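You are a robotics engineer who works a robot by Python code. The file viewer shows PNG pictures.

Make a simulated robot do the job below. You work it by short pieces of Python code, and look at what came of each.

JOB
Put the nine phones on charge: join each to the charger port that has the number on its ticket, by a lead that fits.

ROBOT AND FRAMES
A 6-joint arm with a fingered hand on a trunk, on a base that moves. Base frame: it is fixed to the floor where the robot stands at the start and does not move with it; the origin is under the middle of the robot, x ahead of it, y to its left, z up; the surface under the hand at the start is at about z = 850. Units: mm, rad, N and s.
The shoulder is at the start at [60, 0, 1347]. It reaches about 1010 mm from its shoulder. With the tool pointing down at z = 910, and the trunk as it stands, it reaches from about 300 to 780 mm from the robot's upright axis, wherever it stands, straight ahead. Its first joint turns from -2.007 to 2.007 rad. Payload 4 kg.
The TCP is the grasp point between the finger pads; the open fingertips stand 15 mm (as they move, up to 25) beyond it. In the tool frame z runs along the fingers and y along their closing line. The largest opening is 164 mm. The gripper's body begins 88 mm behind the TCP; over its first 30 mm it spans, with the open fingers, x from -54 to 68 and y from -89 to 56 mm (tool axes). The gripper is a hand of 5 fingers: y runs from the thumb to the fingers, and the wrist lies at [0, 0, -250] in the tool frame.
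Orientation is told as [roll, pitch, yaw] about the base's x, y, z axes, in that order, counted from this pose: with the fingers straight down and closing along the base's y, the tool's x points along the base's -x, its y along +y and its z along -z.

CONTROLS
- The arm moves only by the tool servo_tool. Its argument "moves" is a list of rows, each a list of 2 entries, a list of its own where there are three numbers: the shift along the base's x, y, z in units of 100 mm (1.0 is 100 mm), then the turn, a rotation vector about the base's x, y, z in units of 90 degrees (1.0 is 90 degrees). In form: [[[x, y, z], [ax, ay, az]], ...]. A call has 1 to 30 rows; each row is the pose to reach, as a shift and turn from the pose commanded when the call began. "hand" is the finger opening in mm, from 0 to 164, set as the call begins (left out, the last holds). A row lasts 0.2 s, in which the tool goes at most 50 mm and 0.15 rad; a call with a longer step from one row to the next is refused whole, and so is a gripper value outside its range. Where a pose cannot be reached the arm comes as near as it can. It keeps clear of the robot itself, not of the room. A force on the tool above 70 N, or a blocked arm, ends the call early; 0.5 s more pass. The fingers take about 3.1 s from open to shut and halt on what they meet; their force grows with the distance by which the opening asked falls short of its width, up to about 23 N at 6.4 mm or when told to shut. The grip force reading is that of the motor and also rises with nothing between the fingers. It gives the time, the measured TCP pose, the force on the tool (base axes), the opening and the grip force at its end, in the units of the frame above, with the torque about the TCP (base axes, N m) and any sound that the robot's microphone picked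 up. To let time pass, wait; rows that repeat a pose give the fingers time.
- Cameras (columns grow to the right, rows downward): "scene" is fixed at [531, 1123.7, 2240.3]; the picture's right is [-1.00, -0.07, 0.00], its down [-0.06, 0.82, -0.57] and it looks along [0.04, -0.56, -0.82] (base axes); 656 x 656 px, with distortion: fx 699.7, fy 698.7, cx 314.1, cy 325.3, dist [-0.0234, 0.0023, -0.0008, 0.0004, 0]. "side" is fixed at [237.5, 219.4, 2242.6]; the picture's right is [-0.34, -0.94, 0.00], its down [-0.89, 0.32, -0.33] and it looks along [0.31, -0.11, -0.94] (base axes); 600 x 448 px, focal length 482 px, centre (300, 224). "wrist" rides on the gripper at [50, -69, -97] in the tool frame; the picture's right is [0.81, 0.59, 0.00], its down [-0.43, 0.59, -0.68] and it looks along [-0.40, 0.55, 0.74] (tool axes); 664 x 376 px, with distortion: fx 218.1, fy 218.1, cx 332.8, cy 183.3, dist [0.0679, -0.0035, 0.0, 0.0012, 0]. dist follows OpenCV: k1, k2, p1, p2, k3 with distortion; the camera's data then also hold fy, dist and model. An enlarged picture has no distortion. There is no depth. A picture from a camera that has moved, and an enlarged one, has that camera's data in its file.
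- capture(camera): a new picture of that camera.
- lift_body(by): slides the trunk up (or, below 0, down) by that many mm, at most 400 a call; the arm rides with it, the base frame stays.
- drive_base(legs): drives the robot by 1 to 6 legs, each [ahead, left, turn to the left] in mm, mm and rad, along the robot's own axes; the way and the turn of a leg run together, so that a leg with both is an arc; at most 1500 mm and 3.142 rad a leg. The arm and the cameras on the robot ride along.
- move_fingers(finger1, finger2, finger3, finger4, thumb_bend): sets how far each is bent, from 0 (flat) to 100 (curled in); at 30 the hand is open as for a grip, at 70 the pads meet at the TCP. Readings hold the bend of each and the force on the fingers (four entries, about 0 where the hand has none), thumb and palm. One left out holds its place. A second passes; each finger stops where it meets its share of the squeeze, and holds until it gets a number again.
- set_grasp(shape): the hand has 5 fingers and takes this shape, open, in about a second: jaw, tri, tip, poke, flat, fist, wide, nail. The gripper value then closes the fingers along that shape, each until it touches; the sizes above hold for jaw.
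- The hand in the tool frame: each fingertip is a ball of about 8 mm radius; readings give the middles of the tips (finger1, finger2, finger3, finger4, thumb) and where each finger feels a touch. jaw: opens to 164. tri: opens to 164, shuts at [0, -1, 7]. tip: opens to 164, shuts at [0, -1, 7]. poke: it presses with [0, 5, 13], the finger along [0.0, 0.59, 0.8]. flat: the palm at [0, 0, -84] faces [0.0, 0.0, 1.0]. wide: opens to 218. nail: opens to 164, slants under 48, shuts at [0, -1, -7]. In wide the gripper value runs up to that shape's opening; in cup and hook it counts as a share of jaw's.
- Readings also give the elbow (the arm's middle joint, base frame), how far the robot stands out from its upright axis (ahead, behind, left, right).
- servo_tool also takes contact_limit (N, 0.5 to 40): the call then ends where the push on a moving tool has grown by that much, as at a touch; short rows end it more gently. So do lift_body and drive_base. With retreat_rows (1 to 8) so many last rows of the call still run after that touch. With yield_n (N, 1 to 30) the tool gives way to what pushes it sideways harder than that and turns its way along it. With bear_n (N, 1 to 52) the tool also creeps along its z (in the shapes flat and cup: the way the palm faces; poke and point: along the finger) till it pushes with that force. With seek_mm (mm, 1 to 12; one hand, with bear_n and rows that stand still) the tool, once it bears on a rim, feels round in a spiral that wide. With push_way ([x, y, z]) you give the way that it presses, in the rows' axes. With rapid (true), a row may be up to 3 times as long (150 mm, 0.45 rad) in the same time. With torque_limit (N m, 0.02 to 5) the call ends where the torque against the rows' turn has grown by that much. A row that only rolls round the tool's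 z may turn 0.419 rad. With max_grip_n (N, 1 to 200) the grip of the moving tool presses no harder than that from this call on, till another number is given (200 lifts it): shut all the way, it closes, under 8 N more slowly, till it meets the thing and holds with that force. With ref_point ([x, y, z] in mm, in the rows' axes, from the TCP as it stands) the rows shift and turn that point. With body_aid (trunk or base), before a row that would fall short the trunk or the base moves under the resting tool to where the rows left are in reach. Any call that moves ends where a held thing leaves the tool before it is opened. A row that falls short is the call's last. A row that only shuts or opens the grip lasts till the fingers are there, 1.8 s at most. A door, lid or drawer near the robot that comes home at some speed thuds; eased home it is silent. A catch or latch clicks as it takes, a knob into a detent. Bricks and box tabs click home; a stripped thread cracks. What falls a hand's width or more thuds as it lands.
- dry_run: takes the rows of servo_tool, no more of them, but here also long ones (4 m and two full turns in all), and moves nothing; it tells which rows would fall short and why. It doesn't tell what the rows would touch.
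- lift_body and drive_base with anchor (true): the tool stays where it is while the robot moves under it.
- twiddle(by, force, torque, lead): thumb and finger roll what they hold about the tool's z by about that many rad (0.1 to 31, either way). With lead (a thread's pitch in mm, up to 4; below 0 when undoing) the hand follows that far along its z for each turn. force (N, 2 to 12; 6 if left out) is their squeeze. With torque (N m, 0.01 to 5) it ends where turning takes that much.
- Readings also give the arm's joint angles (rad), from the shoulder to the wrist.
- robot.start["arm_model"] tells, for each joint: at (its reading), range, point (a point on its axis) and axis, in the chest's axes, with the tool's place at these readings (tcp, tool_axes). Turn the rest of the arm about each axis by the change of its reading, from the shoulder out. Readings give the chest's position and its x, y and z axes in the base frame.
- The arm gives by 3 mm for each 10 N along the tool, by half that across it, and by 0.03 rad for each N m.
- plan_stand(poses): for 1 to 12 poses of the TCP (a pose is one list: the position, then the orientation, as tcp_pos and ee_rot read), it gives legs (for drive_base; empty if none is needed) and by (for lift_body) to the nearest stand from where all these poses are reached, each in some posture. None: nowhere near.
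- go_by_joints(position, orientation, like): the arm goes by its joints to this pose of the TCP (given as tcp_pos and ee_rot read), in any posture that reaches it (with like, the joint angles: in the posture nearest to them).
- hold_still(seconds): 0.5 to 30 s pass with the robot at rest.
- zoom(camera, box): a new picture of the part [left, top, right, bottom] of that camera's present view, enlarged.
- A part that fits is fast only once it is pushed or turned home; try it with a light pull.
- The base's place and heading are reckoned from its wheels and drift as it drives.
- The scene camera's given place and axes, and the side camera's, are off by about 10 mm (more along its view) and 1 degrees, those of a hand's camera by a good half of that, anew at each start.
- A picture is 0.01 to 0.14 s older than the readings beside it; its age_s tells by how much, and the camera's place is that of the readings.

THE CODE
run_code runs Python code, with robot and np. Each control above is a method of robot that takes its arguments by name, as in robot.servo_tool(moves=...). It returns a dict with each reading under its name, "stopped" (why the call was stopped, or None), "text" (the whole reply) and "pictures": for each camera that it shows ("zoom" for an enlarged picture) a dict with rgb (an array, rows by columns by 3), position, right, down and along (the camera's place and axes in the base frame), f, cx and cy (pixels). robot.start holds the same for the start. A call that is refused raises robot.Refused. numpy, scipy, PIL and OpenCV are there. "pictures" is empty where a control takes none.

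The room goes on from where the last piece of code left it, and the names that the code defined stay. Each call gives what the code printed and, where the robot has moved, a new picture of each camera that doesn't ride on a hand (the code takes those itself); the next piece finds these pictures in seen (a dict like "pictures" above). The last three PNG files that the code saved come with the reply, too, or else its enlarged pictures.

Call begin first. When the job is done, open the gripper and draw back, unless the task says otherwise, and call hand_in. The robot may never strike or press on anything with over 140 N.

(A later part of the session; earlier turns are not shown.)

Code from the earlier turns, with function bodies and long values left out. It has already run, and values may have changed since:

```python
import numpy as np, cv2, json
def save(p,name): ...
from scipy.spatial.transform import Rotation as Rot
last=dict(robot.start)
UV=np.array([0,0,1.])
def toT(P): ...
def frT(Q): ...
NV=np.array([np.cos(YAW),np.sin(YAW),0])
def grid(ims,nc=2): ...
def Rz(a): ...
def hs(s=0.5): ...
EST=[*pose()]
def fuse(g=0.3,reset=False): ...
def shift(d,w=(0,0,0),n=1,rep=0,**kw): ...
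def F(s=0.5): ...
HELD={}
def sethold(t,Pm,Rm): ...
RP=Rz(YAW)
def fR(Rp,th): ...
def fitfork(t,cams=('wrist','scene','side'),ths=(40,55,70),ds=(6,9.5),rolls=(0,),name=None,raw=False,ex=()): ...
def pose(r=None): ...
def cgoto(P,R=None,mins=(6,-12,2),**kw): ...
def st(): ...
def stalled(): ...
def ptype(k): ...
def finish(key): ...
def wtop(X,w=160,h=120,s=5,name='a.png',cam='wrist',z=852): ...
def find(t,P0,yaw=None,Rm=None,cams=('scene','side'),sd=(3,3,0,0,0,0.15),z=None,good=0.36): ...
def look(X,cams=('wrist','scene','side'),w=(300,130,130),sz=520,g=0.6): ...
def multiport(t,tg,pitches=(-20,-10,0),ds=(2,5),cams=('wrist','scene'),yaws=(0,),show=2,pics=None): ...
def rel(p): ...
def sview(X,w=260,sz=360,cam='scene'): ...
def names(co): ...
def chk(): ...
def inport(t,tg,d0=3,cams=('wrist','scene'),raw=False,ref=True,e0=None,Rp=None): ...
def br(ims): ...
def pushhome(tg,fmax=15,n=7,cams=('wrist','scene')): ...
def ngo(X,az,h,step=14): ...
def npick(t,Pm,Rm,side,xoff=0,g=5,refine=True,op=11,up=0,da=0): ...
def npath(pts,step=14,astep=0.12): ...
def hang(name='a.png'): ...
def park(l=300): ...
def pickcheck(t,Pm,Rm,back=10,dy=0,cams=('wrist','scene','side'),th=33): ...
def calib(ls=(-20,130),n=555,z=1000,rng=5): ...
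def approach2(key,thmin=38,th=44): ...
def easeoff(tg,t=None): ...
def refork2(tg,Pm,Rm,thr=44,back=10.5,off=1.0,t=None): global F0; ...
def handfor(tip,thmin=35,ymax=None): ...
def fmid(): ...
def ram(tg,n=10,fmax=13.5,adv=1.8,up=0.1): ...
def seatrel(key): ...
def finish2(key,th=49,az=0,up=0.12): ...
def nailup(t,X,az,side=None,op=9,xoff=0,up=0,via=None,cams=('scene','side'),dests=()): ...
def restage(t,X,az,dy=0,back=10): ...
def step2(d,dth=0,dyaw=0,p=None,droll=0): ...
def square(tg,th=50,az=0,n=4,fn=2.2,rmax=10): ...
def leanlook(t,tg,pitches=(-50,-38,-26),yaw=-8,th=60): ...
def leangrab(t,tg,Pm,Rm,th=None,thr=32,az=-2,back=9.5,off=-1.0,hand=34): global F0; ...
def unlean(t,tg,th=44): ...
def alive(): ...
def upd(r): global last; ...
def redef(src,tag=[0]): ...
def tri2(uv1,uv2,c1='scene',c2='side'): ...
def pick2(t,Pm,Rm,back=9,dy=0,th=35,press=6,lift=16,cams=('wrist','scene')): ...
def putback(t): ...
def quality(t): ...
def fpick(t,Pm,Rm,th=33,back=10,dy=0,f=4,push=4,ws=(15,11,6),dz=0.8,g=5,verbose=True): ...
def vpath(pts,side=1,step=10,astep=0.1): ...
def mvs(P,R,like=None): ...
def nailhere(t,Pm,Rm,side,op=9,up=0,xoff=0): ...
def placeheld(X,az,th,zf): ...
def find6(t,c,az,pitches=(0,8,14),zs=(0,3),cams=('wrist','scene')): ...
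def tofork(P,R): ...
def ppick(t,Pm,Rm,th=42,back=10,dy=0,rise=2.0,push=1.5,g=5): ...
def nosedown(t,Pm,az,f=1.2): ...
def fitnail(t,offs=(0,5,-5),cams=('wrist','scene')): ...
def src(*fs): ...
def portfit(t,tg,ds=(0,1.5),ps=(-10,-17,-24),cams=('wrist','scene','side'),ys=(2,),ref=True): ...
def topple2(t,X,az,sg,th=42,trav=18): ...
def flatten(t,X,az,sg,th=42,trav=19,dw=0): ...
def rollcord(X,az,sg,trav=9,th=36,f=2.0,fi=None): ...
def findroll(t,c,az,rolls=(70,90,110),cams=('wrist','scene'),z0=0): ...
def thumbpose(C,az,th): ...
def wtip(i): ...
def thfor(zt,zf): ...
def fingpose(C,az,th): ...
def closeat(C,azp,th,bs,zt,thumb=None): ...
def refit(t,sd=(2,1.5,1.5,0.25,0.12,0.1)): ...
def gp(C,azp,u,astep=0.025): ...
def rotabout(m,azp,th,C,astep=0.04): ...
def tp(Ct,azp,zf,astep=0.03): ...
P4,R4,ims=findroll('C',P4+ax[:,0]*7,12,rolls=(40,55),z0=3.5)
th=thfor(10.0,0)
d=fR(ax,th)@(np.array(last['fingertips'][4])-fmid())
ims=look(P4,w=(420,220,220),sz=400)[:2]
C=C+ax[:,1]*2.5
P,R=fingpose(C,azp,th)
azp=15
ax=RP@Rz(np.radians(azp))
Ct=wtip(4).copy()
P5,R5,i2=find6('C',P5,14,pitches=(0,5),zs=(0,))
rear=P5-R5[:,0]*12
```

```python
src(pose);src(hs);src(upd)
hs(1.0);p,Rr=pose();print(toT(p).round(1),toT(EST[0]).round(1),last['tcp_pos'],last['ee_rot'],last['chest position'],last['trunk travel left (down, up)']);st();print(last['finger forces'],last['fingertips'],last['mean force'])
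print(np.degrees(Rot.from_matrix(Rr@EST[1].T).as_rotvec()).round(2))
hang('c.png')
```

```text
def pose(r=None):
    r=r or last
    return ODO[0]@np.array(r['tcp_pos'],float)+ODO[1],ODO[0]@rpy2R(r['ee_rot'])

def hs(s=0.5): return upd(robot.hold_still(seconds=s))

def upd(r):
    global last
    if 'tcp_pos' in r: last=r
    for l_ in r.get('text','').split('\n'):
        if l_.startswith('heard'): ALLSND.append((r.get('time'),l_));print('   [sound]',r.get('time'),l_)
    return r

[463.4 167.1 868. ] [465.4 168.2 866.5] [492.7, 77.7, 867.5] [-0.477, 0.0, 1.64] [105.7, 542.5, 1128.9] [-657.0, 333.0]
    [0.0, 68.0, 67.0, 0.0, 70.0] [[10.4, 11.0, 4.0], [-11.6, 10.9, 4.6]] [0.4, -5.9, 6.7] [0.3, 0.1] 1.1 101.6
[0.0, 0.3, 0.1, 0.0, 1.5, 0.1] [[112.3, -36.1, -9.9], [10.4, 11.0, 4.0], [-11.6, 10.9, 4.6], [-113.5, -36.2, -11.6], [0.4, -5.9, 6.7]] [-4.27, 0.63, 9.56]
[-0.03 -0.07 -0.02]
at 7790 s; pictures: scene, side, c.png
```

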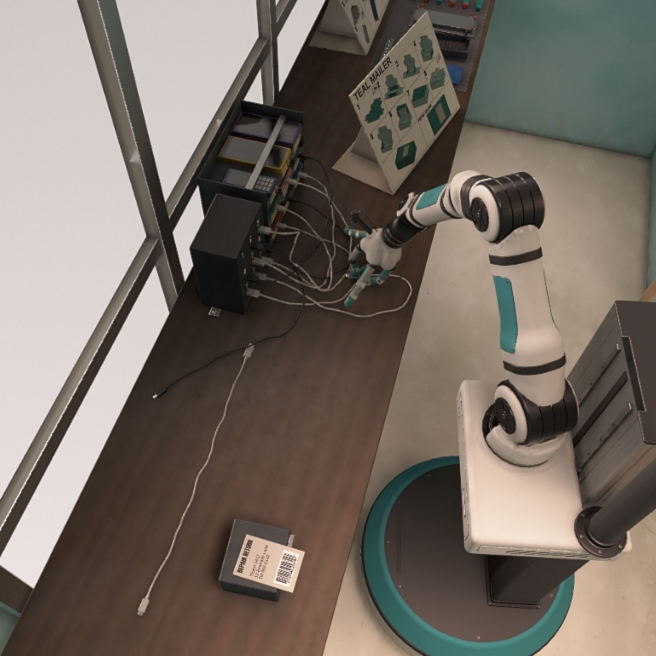

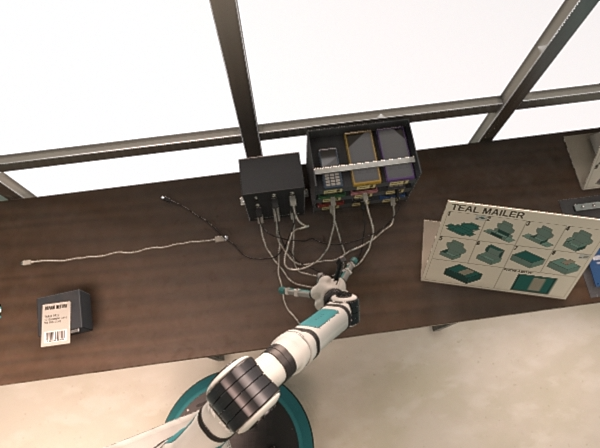

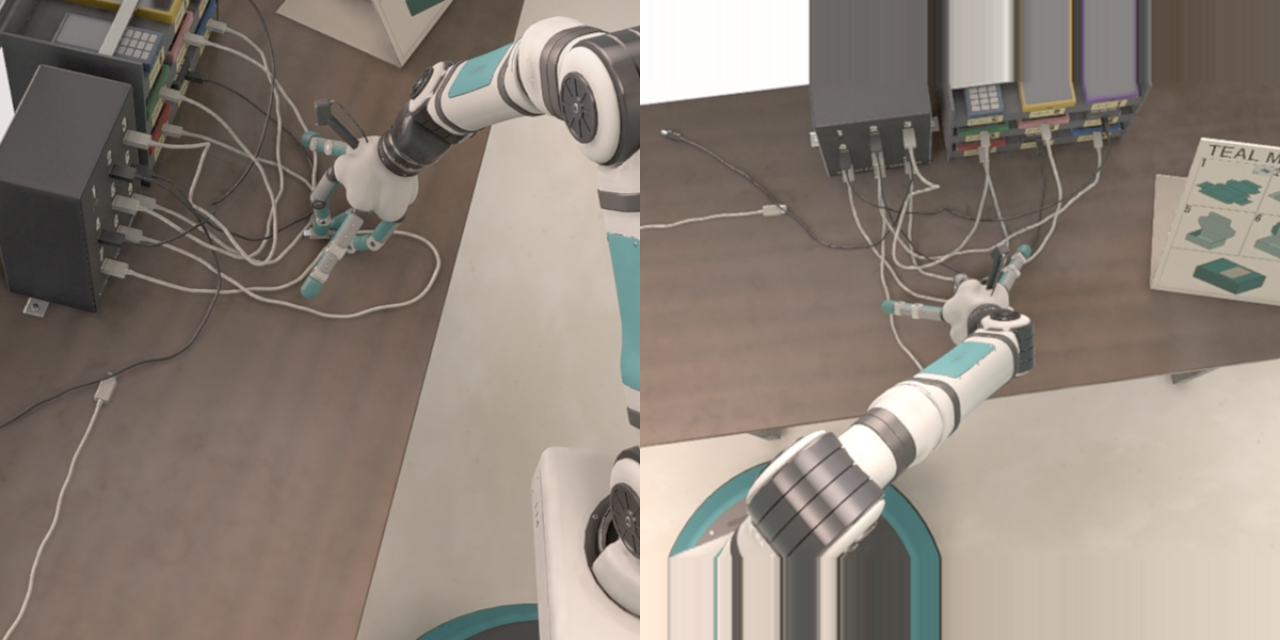

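```python
shift([0,0,1.5],rep=1,g=0.3);r=upd(robot.move_fingers(thumb_bend=60));hs(1.0);st();print(last['mean force'])
shift(-ax[:,0]*13,n=5,rep=1,g=0.3);hs(0.5)
shift([0,0,16],n=3,rep=1,hand=21,max_grip_n=5);hs(1.0);print(last['mean force'])
P4,R4,ims=findroll('C',frT([475,166,857]),12,rolls=(30,50,70));rear=P4-R4[:,0]*12;print(toT(rear).round(1))
save(np.hstack(ims),'a.png');wtop((460,168),90,90,8,name='b.png');
```

```text
[0.0, 68.0, 66.0, 0.0, 62.0] [[9.7, 11.9, 4.7], [-11.8, 12.2, 5.0]] [0.4, -23.7, 5.4] [0.2, 1.9] 0.4 98.5
[-2.49, 0.35, 6.31]
[-0.14, 0.03, -0.08]
findroll [475.5 164.9 857.3] [54.  -2.3  5.9] [0.48, 0.46, 0.42]
[463.5 163.7 856.8]
at 7798 s; pictures: scene, side, a.png, b.png
```

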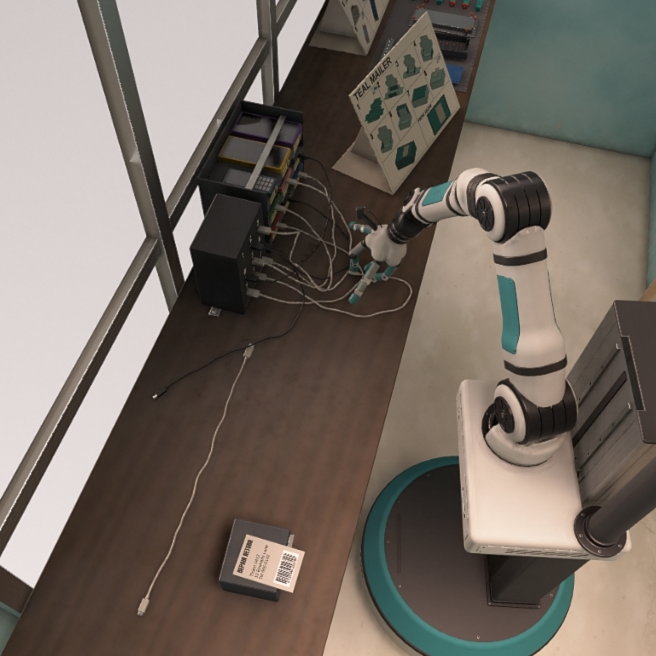

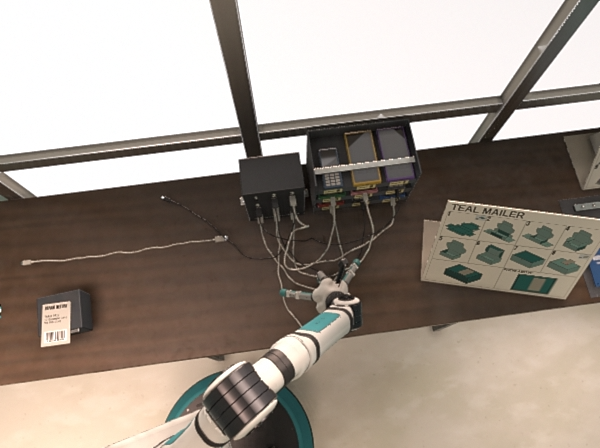

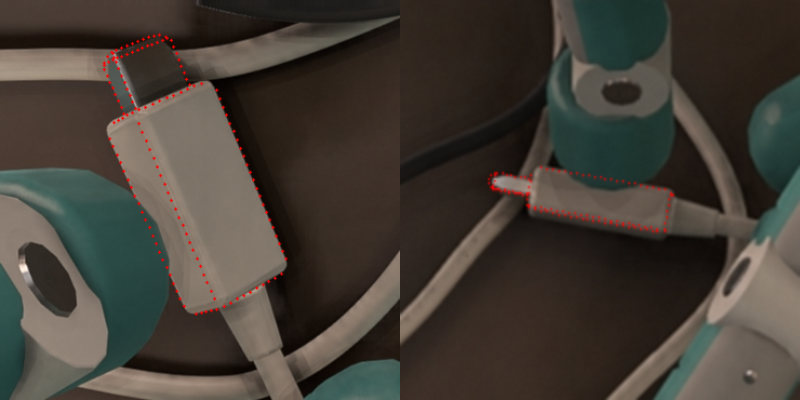

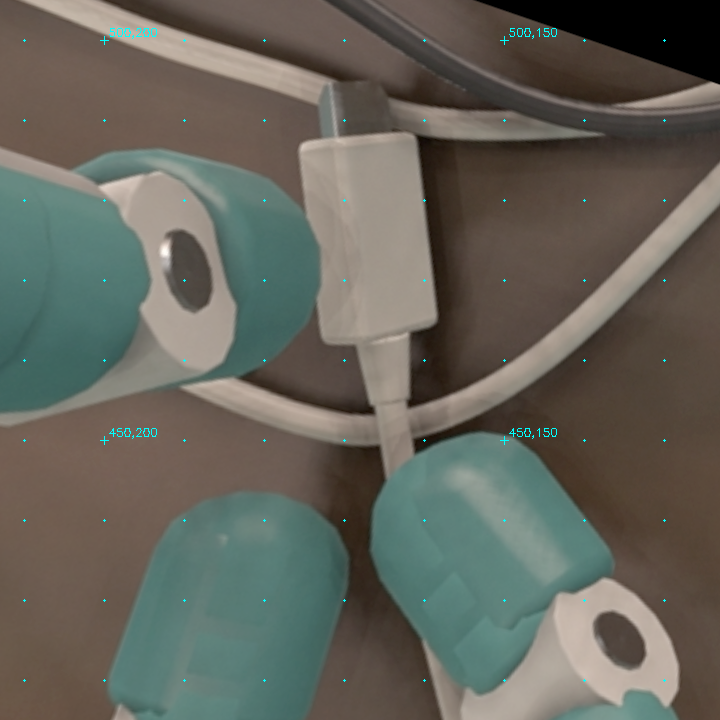

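```python
azp=6;ax=RP@Rz(np.radians(azp))
shift([0,0,0],rep=1,hand=18,max_grip_n=5);hs(0.5)
C=rear-ax[:,0]*11;C[2]=872;P,R=fingpose(C,azp,42);cgoto(P,R,step=5);C[2]=863.5;P,R=fingpose(C,azp,42);cgoto(P,R,step=4);F0=F(0.5)
def downw(f=1.0,mx=8,d=0.7):
    for i in range(mx):
        Fm=F(0.5)-F0
        if Fm[2]>f: break
        shift([0,0,-d],rep=1,g=0.1)
    print('  down',i,Fm.round(1),last['finger forces'][:5],last['grip_width'],last['finger_force'],[toT(wtip(i)).round(1) for i in(1,2,4)])
downw()
for w in (14,10.5,6):
    shift([0,0,-0.9],rep=1,hand=w,g=0.1);hs(0.5)
    if not stalled(): downw(1.5,3)
st();sethold('C',P4+ax[:,0]*3,R4)
shift([0,0,9],n=3,rep=1);hs(0.5);st()
P5,R5,ims=refit('C');save(np.hstack(ims),'a.png');wtop((460,168),90,90,8,name='b.png');
```

```text
down 4 [-0.8  0.4  2.8] [0.0, 0.0, 0.0, 0.0, 0.0] 17.0 0.1 [array([453.7, 152.2, 860.4]), array([451.4, 172.5, 860.2]), array([474.4, 166. , 880.5])]
  down 0 [ 0.6 -0.5  2.9] [0.1, 0.1, 0.1, 0.0, 0.0] 13.8 0.1 [array([453.3, 155.2, 860.3]), array([451.2, 170.4, 861.5]), array([473. , 165.1, 878.3])]
  down 0 [-0.7  0.9  3.9] [0.0, 0.1, 0.2, 0.0, 0.0] 9.4 0.1 [array([455.2, 154.7, 861. ]), array([453.6, 171.7, 860.8]), array([471.1, 165.5, 875.4])]
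  down 0 [ 0.4 -0.1  3. ] [0.0, 0.3, 0.2, 0.0, 0.0] 6.0 0.1 [array([455.3, 155.8, 860.5]), array([453.6, 170. , 861.4]), array([470.5, 165. , 873.5])]
    [8.0, 68.0, 69.0, 0.0, 69.0] [[7.3, 9.4, 6.4], [-7.0, 9.0, 5.6]] [-0.2, -11.2, 7.5] [0.3, 0.2] 0.1 6.0
    [8.0, 69.0, 69.0, 0.0, 69.0] [[6.6, 8.6, 6.4], [-5.7, 9.0, 6.2]] [-0.2, -11.2, 7.5] [0.5, 0.4] 0.0 5.7
[479.1 165.8 863.7] [53.4 -5.6  4.7] 0.49 fingers rel rear [-11.5  -1.5   8.4]
at 7815 s; pictures: scene, side, a.png, b.png
```

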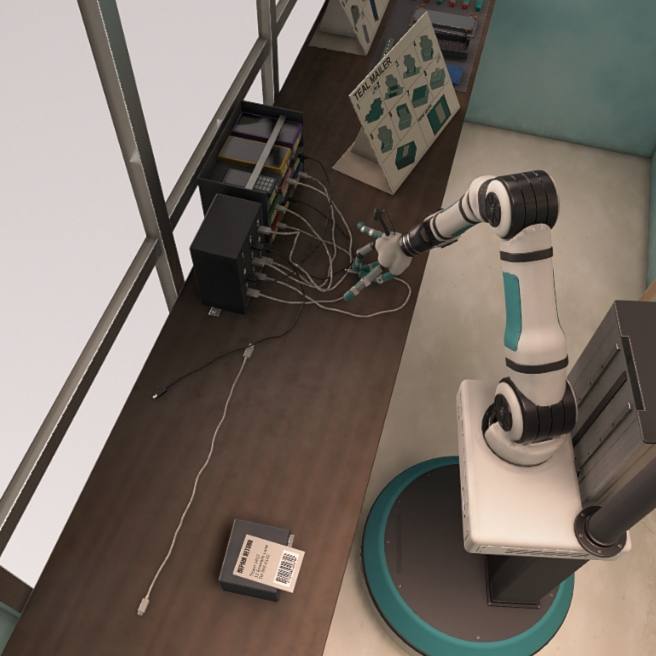

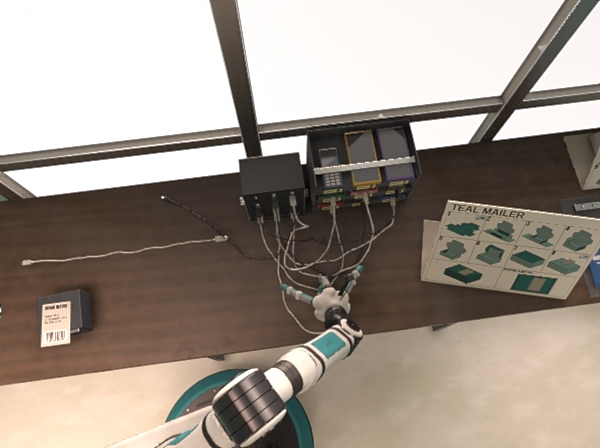

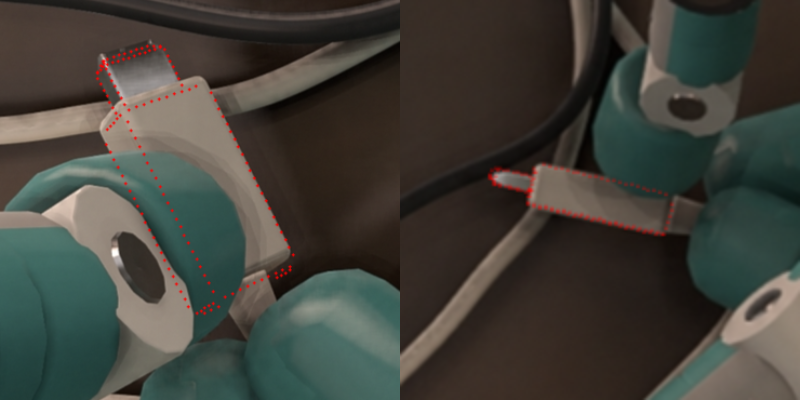

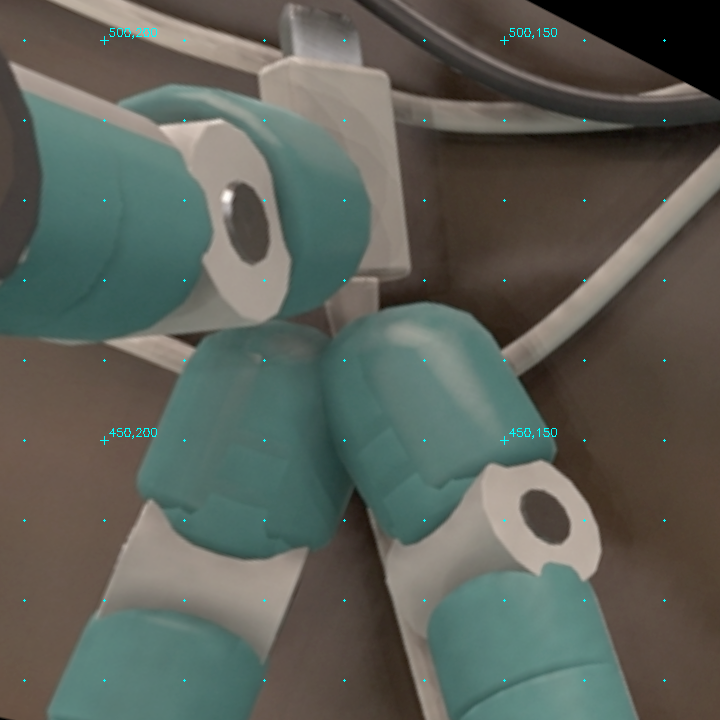

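```python
shift(-NV*20+UV*1,n=4,rep=1,g=0.1);shift([0,0,-5],n=2,rep=1,g=0.1);st()
shift([0,0,1.5],rep=1,hand=22,g=0.1);hs(0.5);shift(-ax[:,0]*2+[0,0,12],n=3,rep=1);hs();HELD.clear()
P4,R4,ims=findroll('C',frT([459,165,860]),6,rolls=(35,55),z0=3.3);rear=P4-R4[:,0]*12;print(toT(rear).round(1))
save(np.hstack(ims),'a.png');wtop((455,165),70,70,8,name='b.png');
```

```text
[8.0, 69.0, 68.0, 0.0, 69.0] [[6.6, 8.6, 6.4], [-5.5, 9.4, 7.3]] [-0.2, -11.2, 7.5] [0.0, 0.1] 0.0 5.8
findroll [461.2 165.6 861.8] [51.6 -6.6  5.5] [0.48, 0.45]
[449.3 164.5 860.5]
at 7820 s; pictures: scene, side, a.png, b.png
```

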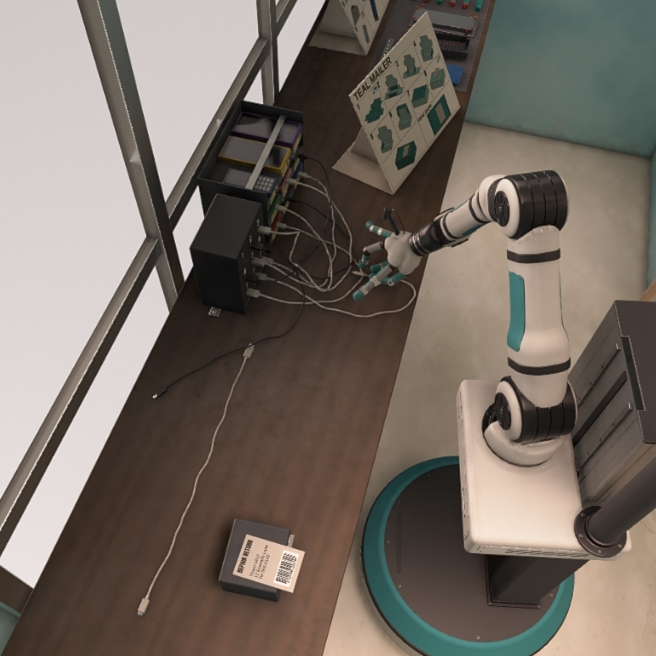

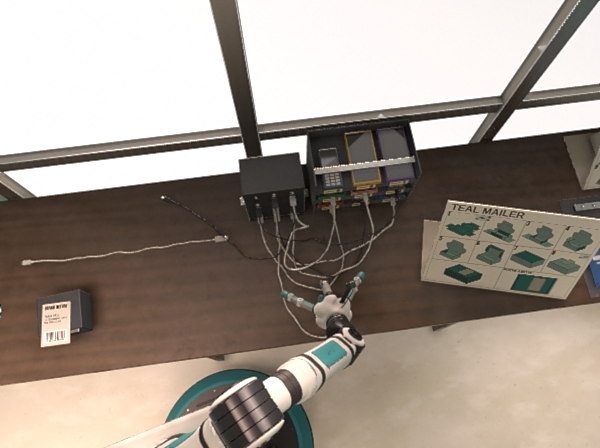

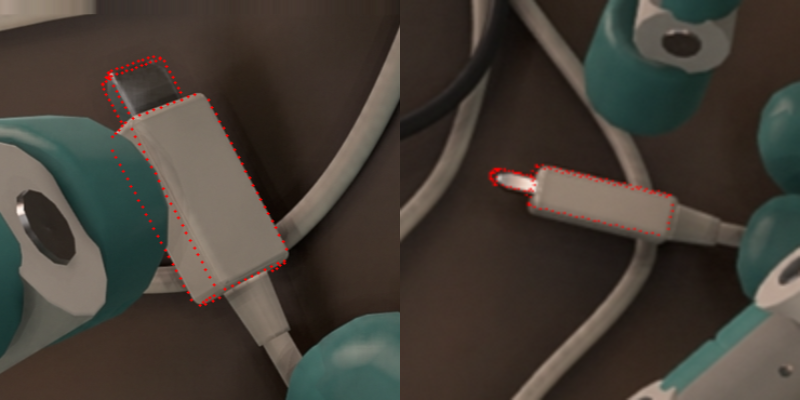

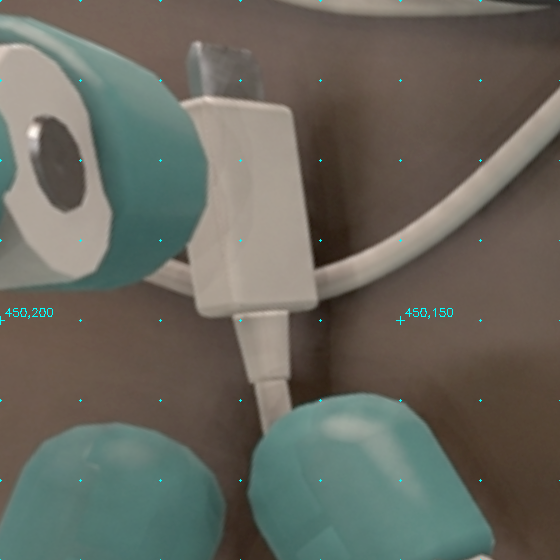

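```python
shift([0,0,8],rep=0)
r=upd(robot.move_fingers(finger2=65.4,finger3=65.4,thumb_bend=71));hs(3.0);st();hs(1.5);st()
azp=6;ax=RP@Rz(np.radians(azp))
th=thfor(10.3,0);d=fR(ax,th)@(np.array(last['fingertips'][4])-fmid());print(th,(d@ax).round(1))
C=rear-ax[:,0]*8.5;C[2]=876;P,R=fingpose(C,azp,th);cgoto(P,R,step=4);hs(0.5)
C[2]=868;P,R=fingpose(C,azp,th);cgoto(P,R,step=3);F0=F(0.5)
C=C+ax[:,1]*1.5-ax[:,0]*3;C[2]=861.5;P,R=fingpose(C,azp,th);cgoto(P,R,step=1.2,g=0.2);hs(0.5);print((F(0.5)-F0).round(1),last['finger forces'],[toT(wtip(i)).round(1) for i in(1,2,4)]);st()
P5,R5,i2=find6('C',P4-ax[:,0]*3+ax[:,1]*2-[0,0,4.5],8,pitches=(-2,5),zs=(0,));print(toT(P5-R5[:,0]*12).round(1))
save(np.hstack(i2+look(P5,w=(420,220,220),sz=400)[:2]),'a.png');wtop((455,165),70,70,8,name='b.png');
```

```text
[9.0, 65.0, 65.0, 0.0, 70.0] [[11.2, 15.0, 6.7], [-10.4, 15.2, 5.8]] [-1.2, -6.1, 6.4] [0.0, 0.0] 0.1 98.1
    [8.0, 65.0, 65.0, 0.0, 70.0] [[11.2, 15.0, 6.7], [-10.4, 15.2, 5.8]] [-1.2, -6.1, 6.4] [0.0, 0.0] 0.0 98.2
29.472705998341713 [18.5  1.6 10.3]
[ 0.4 -0.5  0.4] [0.0, 0.0, 0.1, 0.0, 0.1, 0.1] [array([439.2, 153.9, 861.4]), array([436.3, 175.3, 862.1]), array([455.3, 165.9, 873.5])]
    [8.0, 65.0, 65.0, 0.0, 69.0] [[11.2, 15.0, 6.7], [-10.4, 15.2, 5.8]] [0.9, -6.0, 4.7] [0.0, 0.1] 0.1 98.7
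find6 [459.9 168.8 857.6] [29.   1.8  9.1] 0.52 [0.51, 0.5] neck end z 8.2
[448.  166.9 858. ]
at 7833 s; pictures: scene, side, a.png, b.png
```

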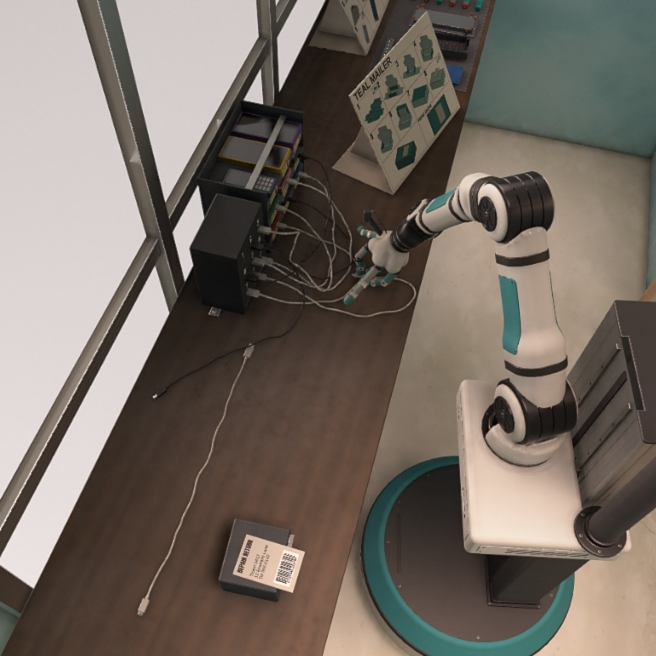

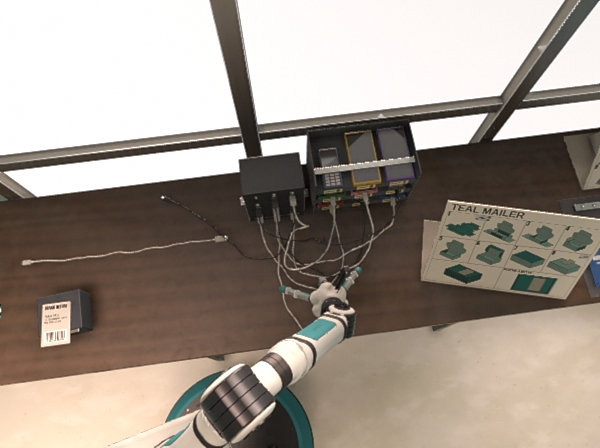

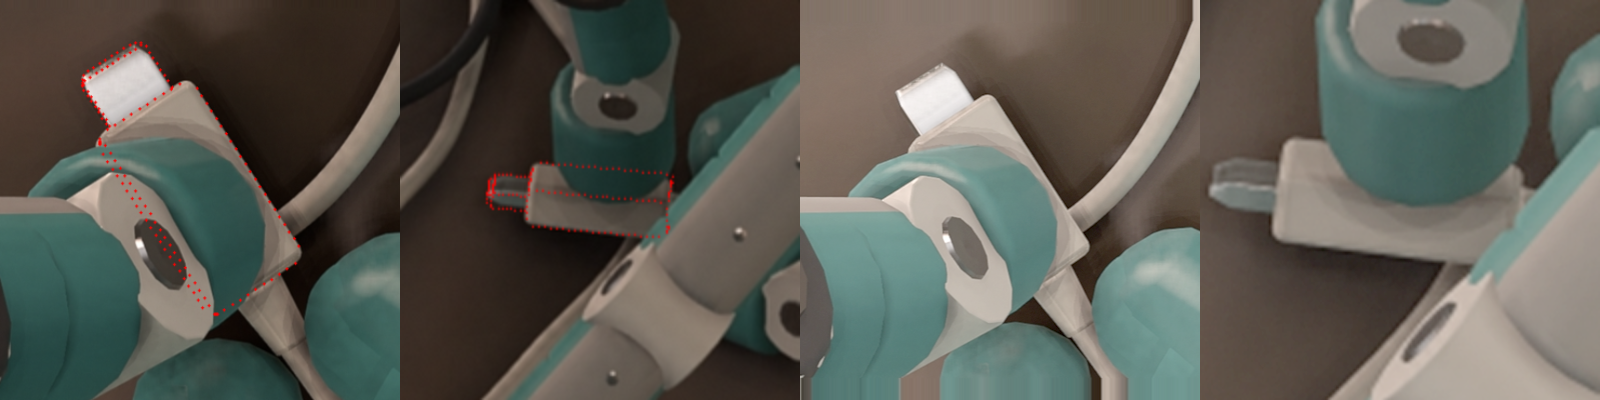

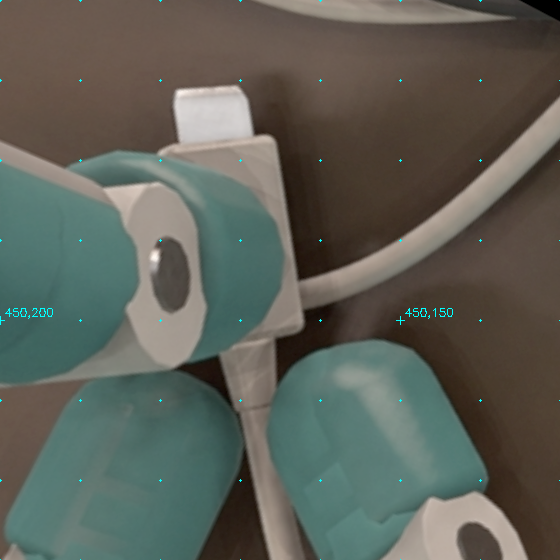

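```python
shift(ax[:,1]*1.8-ax[:,0]*0.8+[0,0,-2.2],n=3,rep=1,g=0.1);hs(0.5);print((F(0.5)-F0).round(1),last['finger forces'],[toT(wtip(i)).round(1) for i in(1,2,4)]);st()
P5,R5,i2=find6('C',P5-[0,0,1.5],9,pitches=(2,7),zs=(0,));print(toT(P5-R5[:,0]*12).round(1))
save(np.hstack(i2+look(P5,w=(420,220,220),sz=400)[:2]),'a.png');wtop((455,165),70,70,8,name='b.png');
```

```text
[-0.2 -0.   0.4] [0.1, 0.1, 0.0, 0.0, 0.1, 0.0] [array([438.3, 155.5, 859.2]), array([435.4, 177. , 859.8]), array([454.4, 167.6, 871.2])]
    [8.0, 65.0, 65.0, 0.0, 69.0] [[11.2, 15.0, 6.7], [-10.4, 15.2, 5.8]] [0.9, -6.0, 4.7] [0.1, 0.0] 0.1 98.7
find6 [459.2 172.5 858.1] [14.5 -4.4 17.8] 0.52 [0.5, 0.5] neck end z 6.6
[447.8 168.8 857.2]
at 7836 s; pictures: scene, side, a.png, b.png
```

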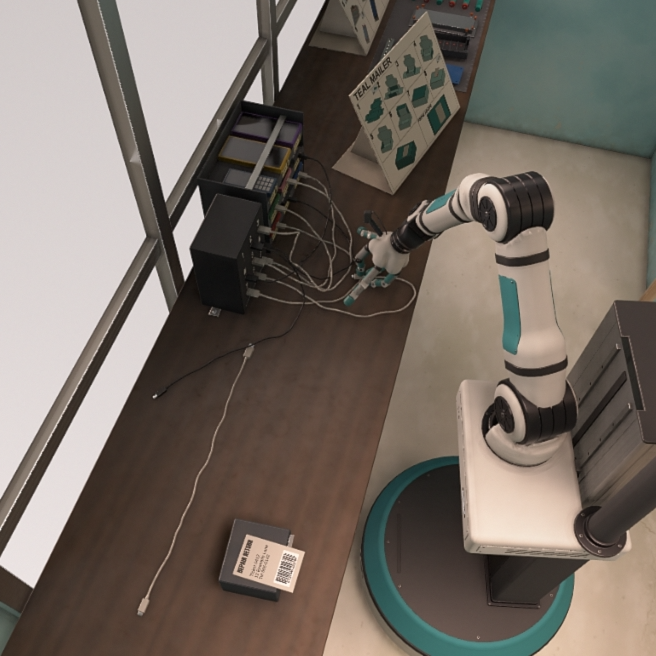

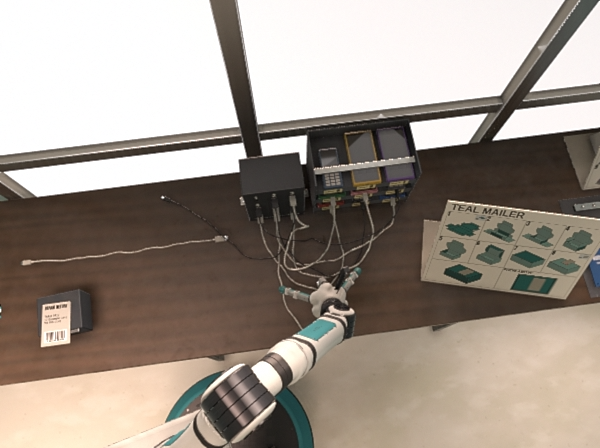

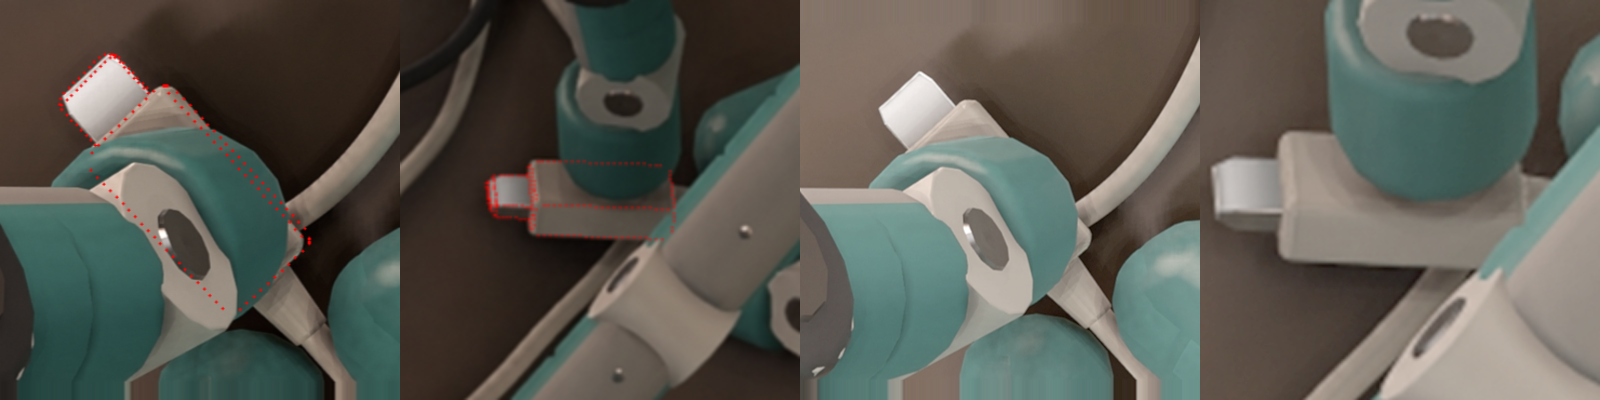

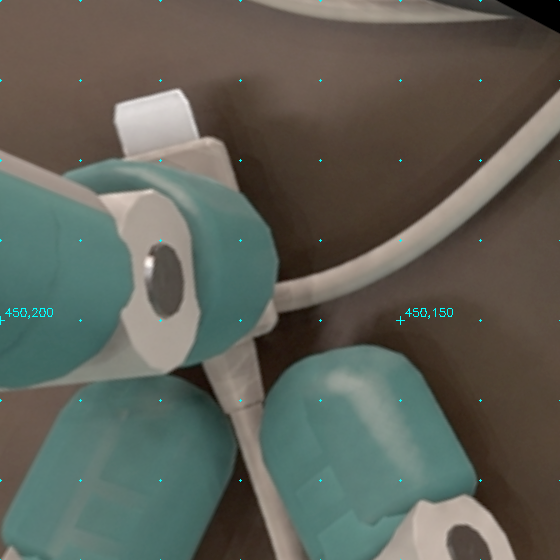

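```python
azp=17;ax=RP@Rz(np.radians(azp));rear=P5-R5[:,0]*12
m0=np.array([0,15.1,6.2]);C=rear-ax[:,0]*9.2;C[2]=859.6
rotabout(m0,azp,32,C,0.04);rotabout(m0,azp,26,C,0.025);hs(0.5);print((F(0.5)-F0).round(1),last['finger forces'],[toT(wtip(i)).round(1) for i in(1,2,4)]);st()
P5,R5,i2=find6('C',P5-[0,0,1.5],17,pitches=(0,6),zs=(0,));rear=P5-R5[:,0]*12;print(toT(rear).round(1))
save(np.hstack(i2+look(P5,w=(420,220,220),sz=400)[:2]),'a.png');wtop((455,168),70,70,8,name='b.png');
```

```text
[ 0.3 -0.2  0.6] [0.0, 0.1, 0.1, 0.0, 0.2, 0.0] [array([441.4, 155.2, 859.9]), array([436.8, 176.4, 860.4]), array([456.6, 170.7, 870.2])]
    [8.0, 65.0, 65.0, 0.0, 69.0] [[11.3, 15.7, 5.6], [-10.4, 13.9, 5.9]] [0.9, -6.0, 4.7] [0.1, 0.1] 0.4 98.7
find6 [459.8 173.3 857.1] [ 2.7 -0.5 17.6] 0.47 [0.48, 0.48] neck end z 6.9
[448.4 169.7 857. ]
at 7842 s; pictures: scene, side, a.png, b.png
```

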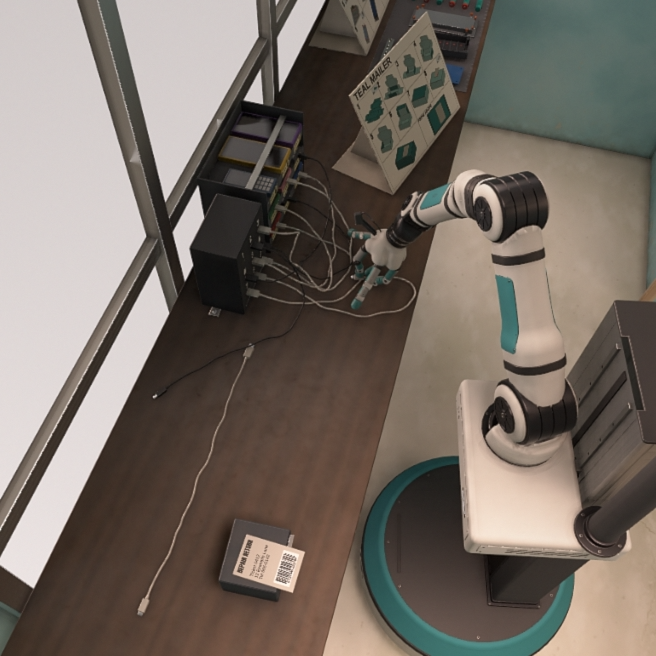

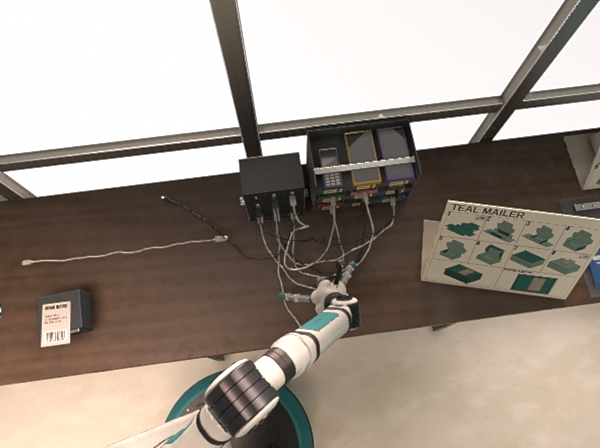

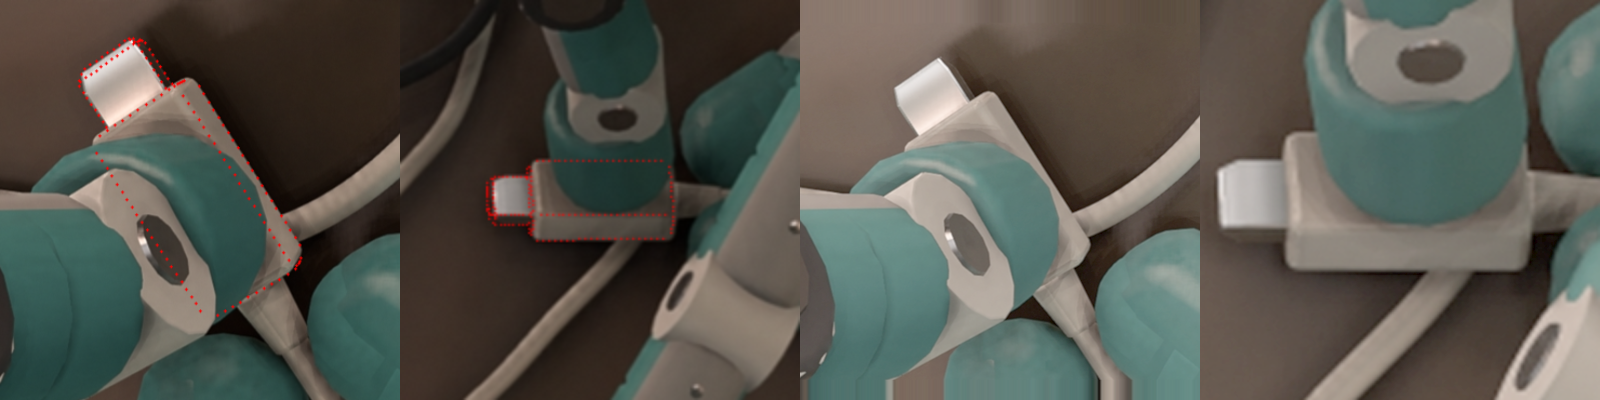

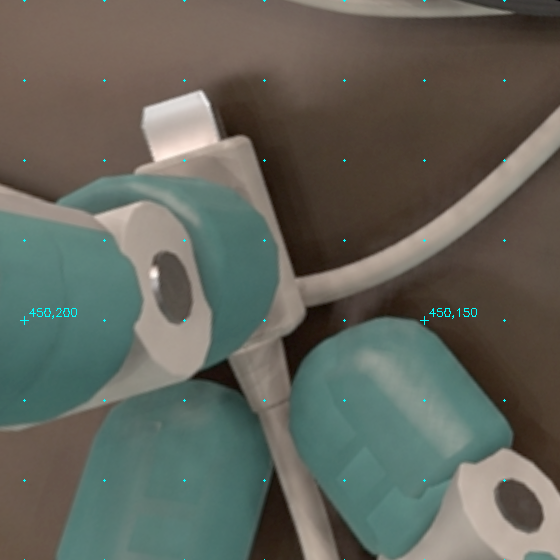

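```python
Ct=wtip(4).copy();Ct[2]=870.0
shift([0,0,1.0]+ax[:,0]*1.0,rep=0,g=0.1);r=upd(robot.move_fingers(thumb_bend=72.4));hs(1.5);st()
tp(Ct-ax[:,0]*0.5,azp,859.3);print((F(0.5)-F0).round(1))
r=upd(robot.move_fingers(finger2=66.9,finger3=66.9));hs(1.0);st();print(last['finger forces'],last.get('touch'),[toT(wtip(i)).round(1) for i in(1,2,4)])
P5,R5,i2=find6('C',P5,17,pitches=(0,6),zs=(0,));rear=P5-R5[:,0]*12;print(toT(rear).round(1))
save(np.hstack(i2+look(P5,w=(420,220,220),sz=400)[:2]),'a.png');wtop((455,168),70,70,8,name='b.png');
```

```text
[8.0, 65.0, 65.0, 0.0, 71.0] [[11.3, 15.7, 5.6], [-9.8, 15.1, 6.3]] [0.3, -5.9, 3.6] [0.1, 0.1] 0.3 98.8
23.7 [0.0, 0.3, 0.2, 0.0, 0.6] [array([441.5, 156.1, 859.4]), array([436.8, 174.9, 859.7]), array([456.8, 170.7, 868.9])]
[ 0.1 -0.5  1.6]
    [8.0, 66.0, 66.0, 0.0, 69.0] [[9.4, 13.8, 7.1], [-8.9, 13.5, 7.6]] [-0.8, -6.0, 5.0] [1.0, 0.1] 1.4 98.7
[0.1, 1.0, 0.1, 0.0, 0.2, 0.0] [None, [4.0, 14.3, 14.6], None, None, None] [array([442.9, 156.9, 858.9]), array([438. , 174.6, 858.5]), array([456.5, 171.7, 868.8])]
find6 [462.7 172.5 854.5] [ 1.1  8.9 13.4] 0.54 [0.54, 0.54] neck end z 7.6
[451.1 169.7 856.4]
at 7850 s; pictures: scene, side, a.png, b.png
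```

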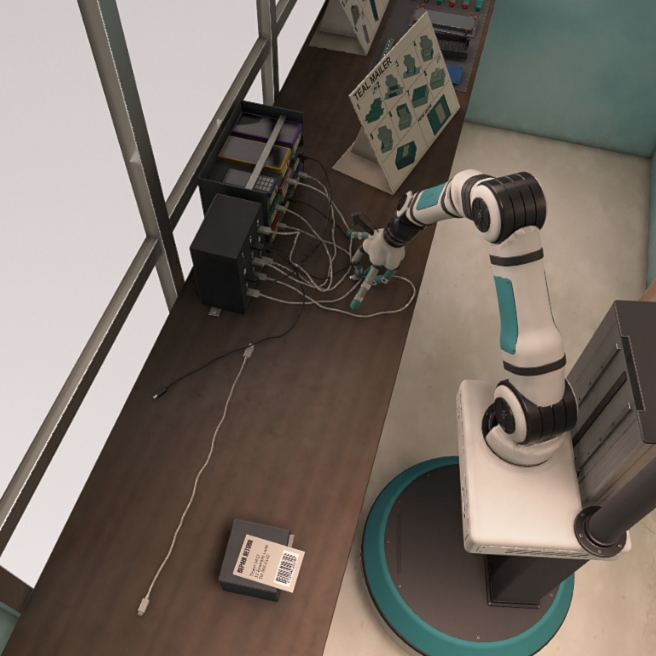

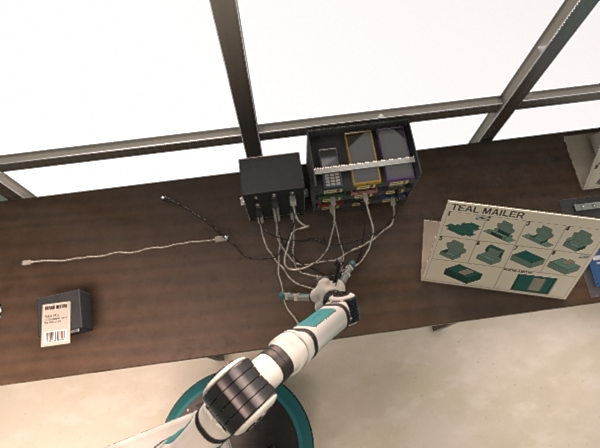

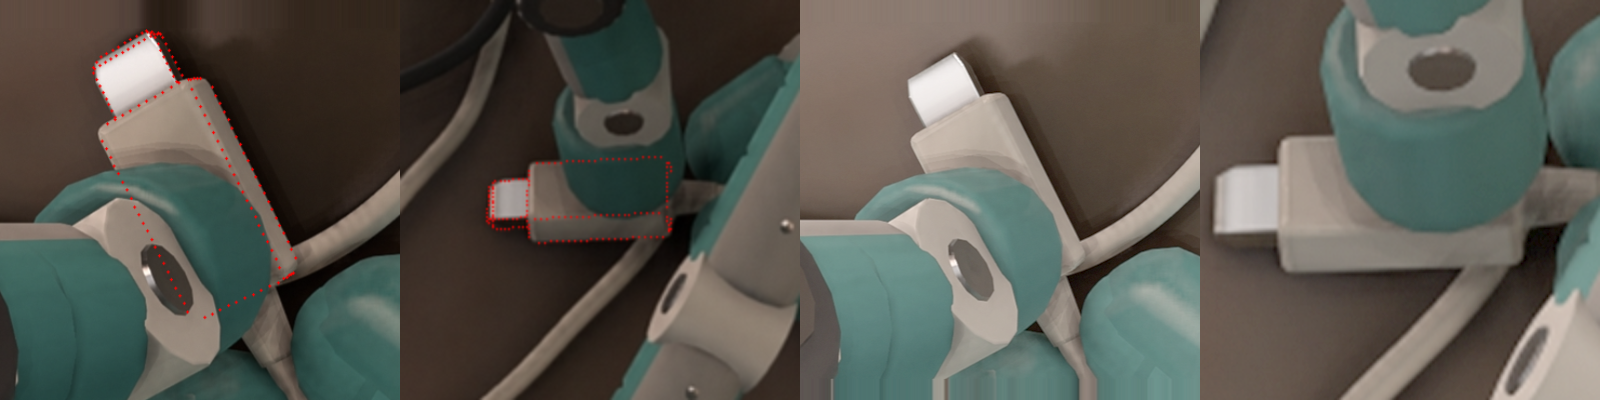

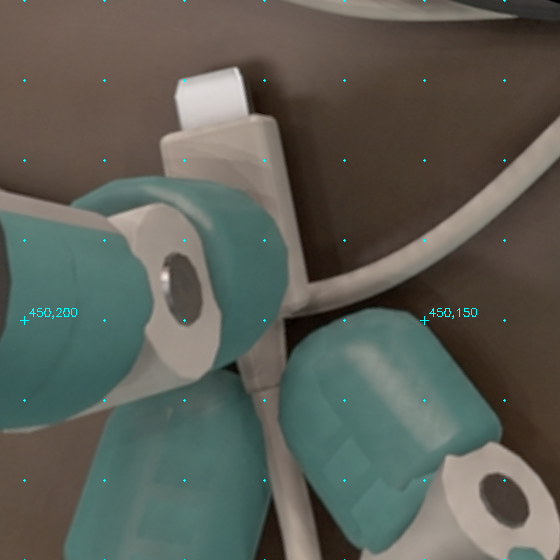

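```python
shift([0,0,-1.2]-ax[:,0]*1.0,rep=1,hand=6,max_grip_n=5,g=0.1);hs(0.5);st();print(last['finger forces'],last.get('touch'),[toT(wtip(i)).round(1) for i in(1,2,4)],(F(0.5)-F0).round(1))
sethold('C',P5+ax[:,0]*2,R5)
shift([0,0,14],n=3,rep=1);hs(0.5);st();print(last['finger forces'],last.get('touch'))
ims=fitfork('C',cams=('wrist','scene'),ths=(32,44),ds=(8,11),rolls=(0,));print(quality('C'));save(grid(br(ims)),'a.png')
```

```text
[11.0, 67.0, 67.0, 14.0, 70.0] [[8.7, 10.6, 7.5], [-9.0, 11.5, 5.6]] [-0.4, -6.8, 5.6] [0.4, 0.1] 1.7 5.0
[0.0, 0.4, 0.1, 0.0, 4.4, 0.0] [None, [2.6, 8.5, 8.8], None, None, [-1.2, -7.1, 14.5]] [array([444.7, 158.3, 858.7]), array([438. , 174.8, 860. ]), array([456.6, 171.5, 867.4])] [ 0.2 -0.7  2.4]
    [0.0, 68.0, 68.0, 8.0, 68.0] [[7.8, 9.3, 7.0], [-8.3, 8.4, 7.0]] [0.6, -10.2, 5.1] [1.0, 0.9] 0.1 6.5
[0.1, 1.0, 0.9, 0.0, 0.0, 0.0] [None, [2.1, 6.1, 11.3], [-2.2, 6.2, 10.3], None, None]
[0.48, 0.47, 0.43, 0.43]
held [-0.8 -6.8 25.3] rear [-0.9  2.  17.1] theta 42.9 rel rpy [15.2  0.  -0.7] world [14.8 19.1 15.9] 0.46
   fingers behind face 11.9, above axis 2.9, side 0.1 [1.0, 0.9]
False
at 7854 s; pictures: scene, side, a.png
```

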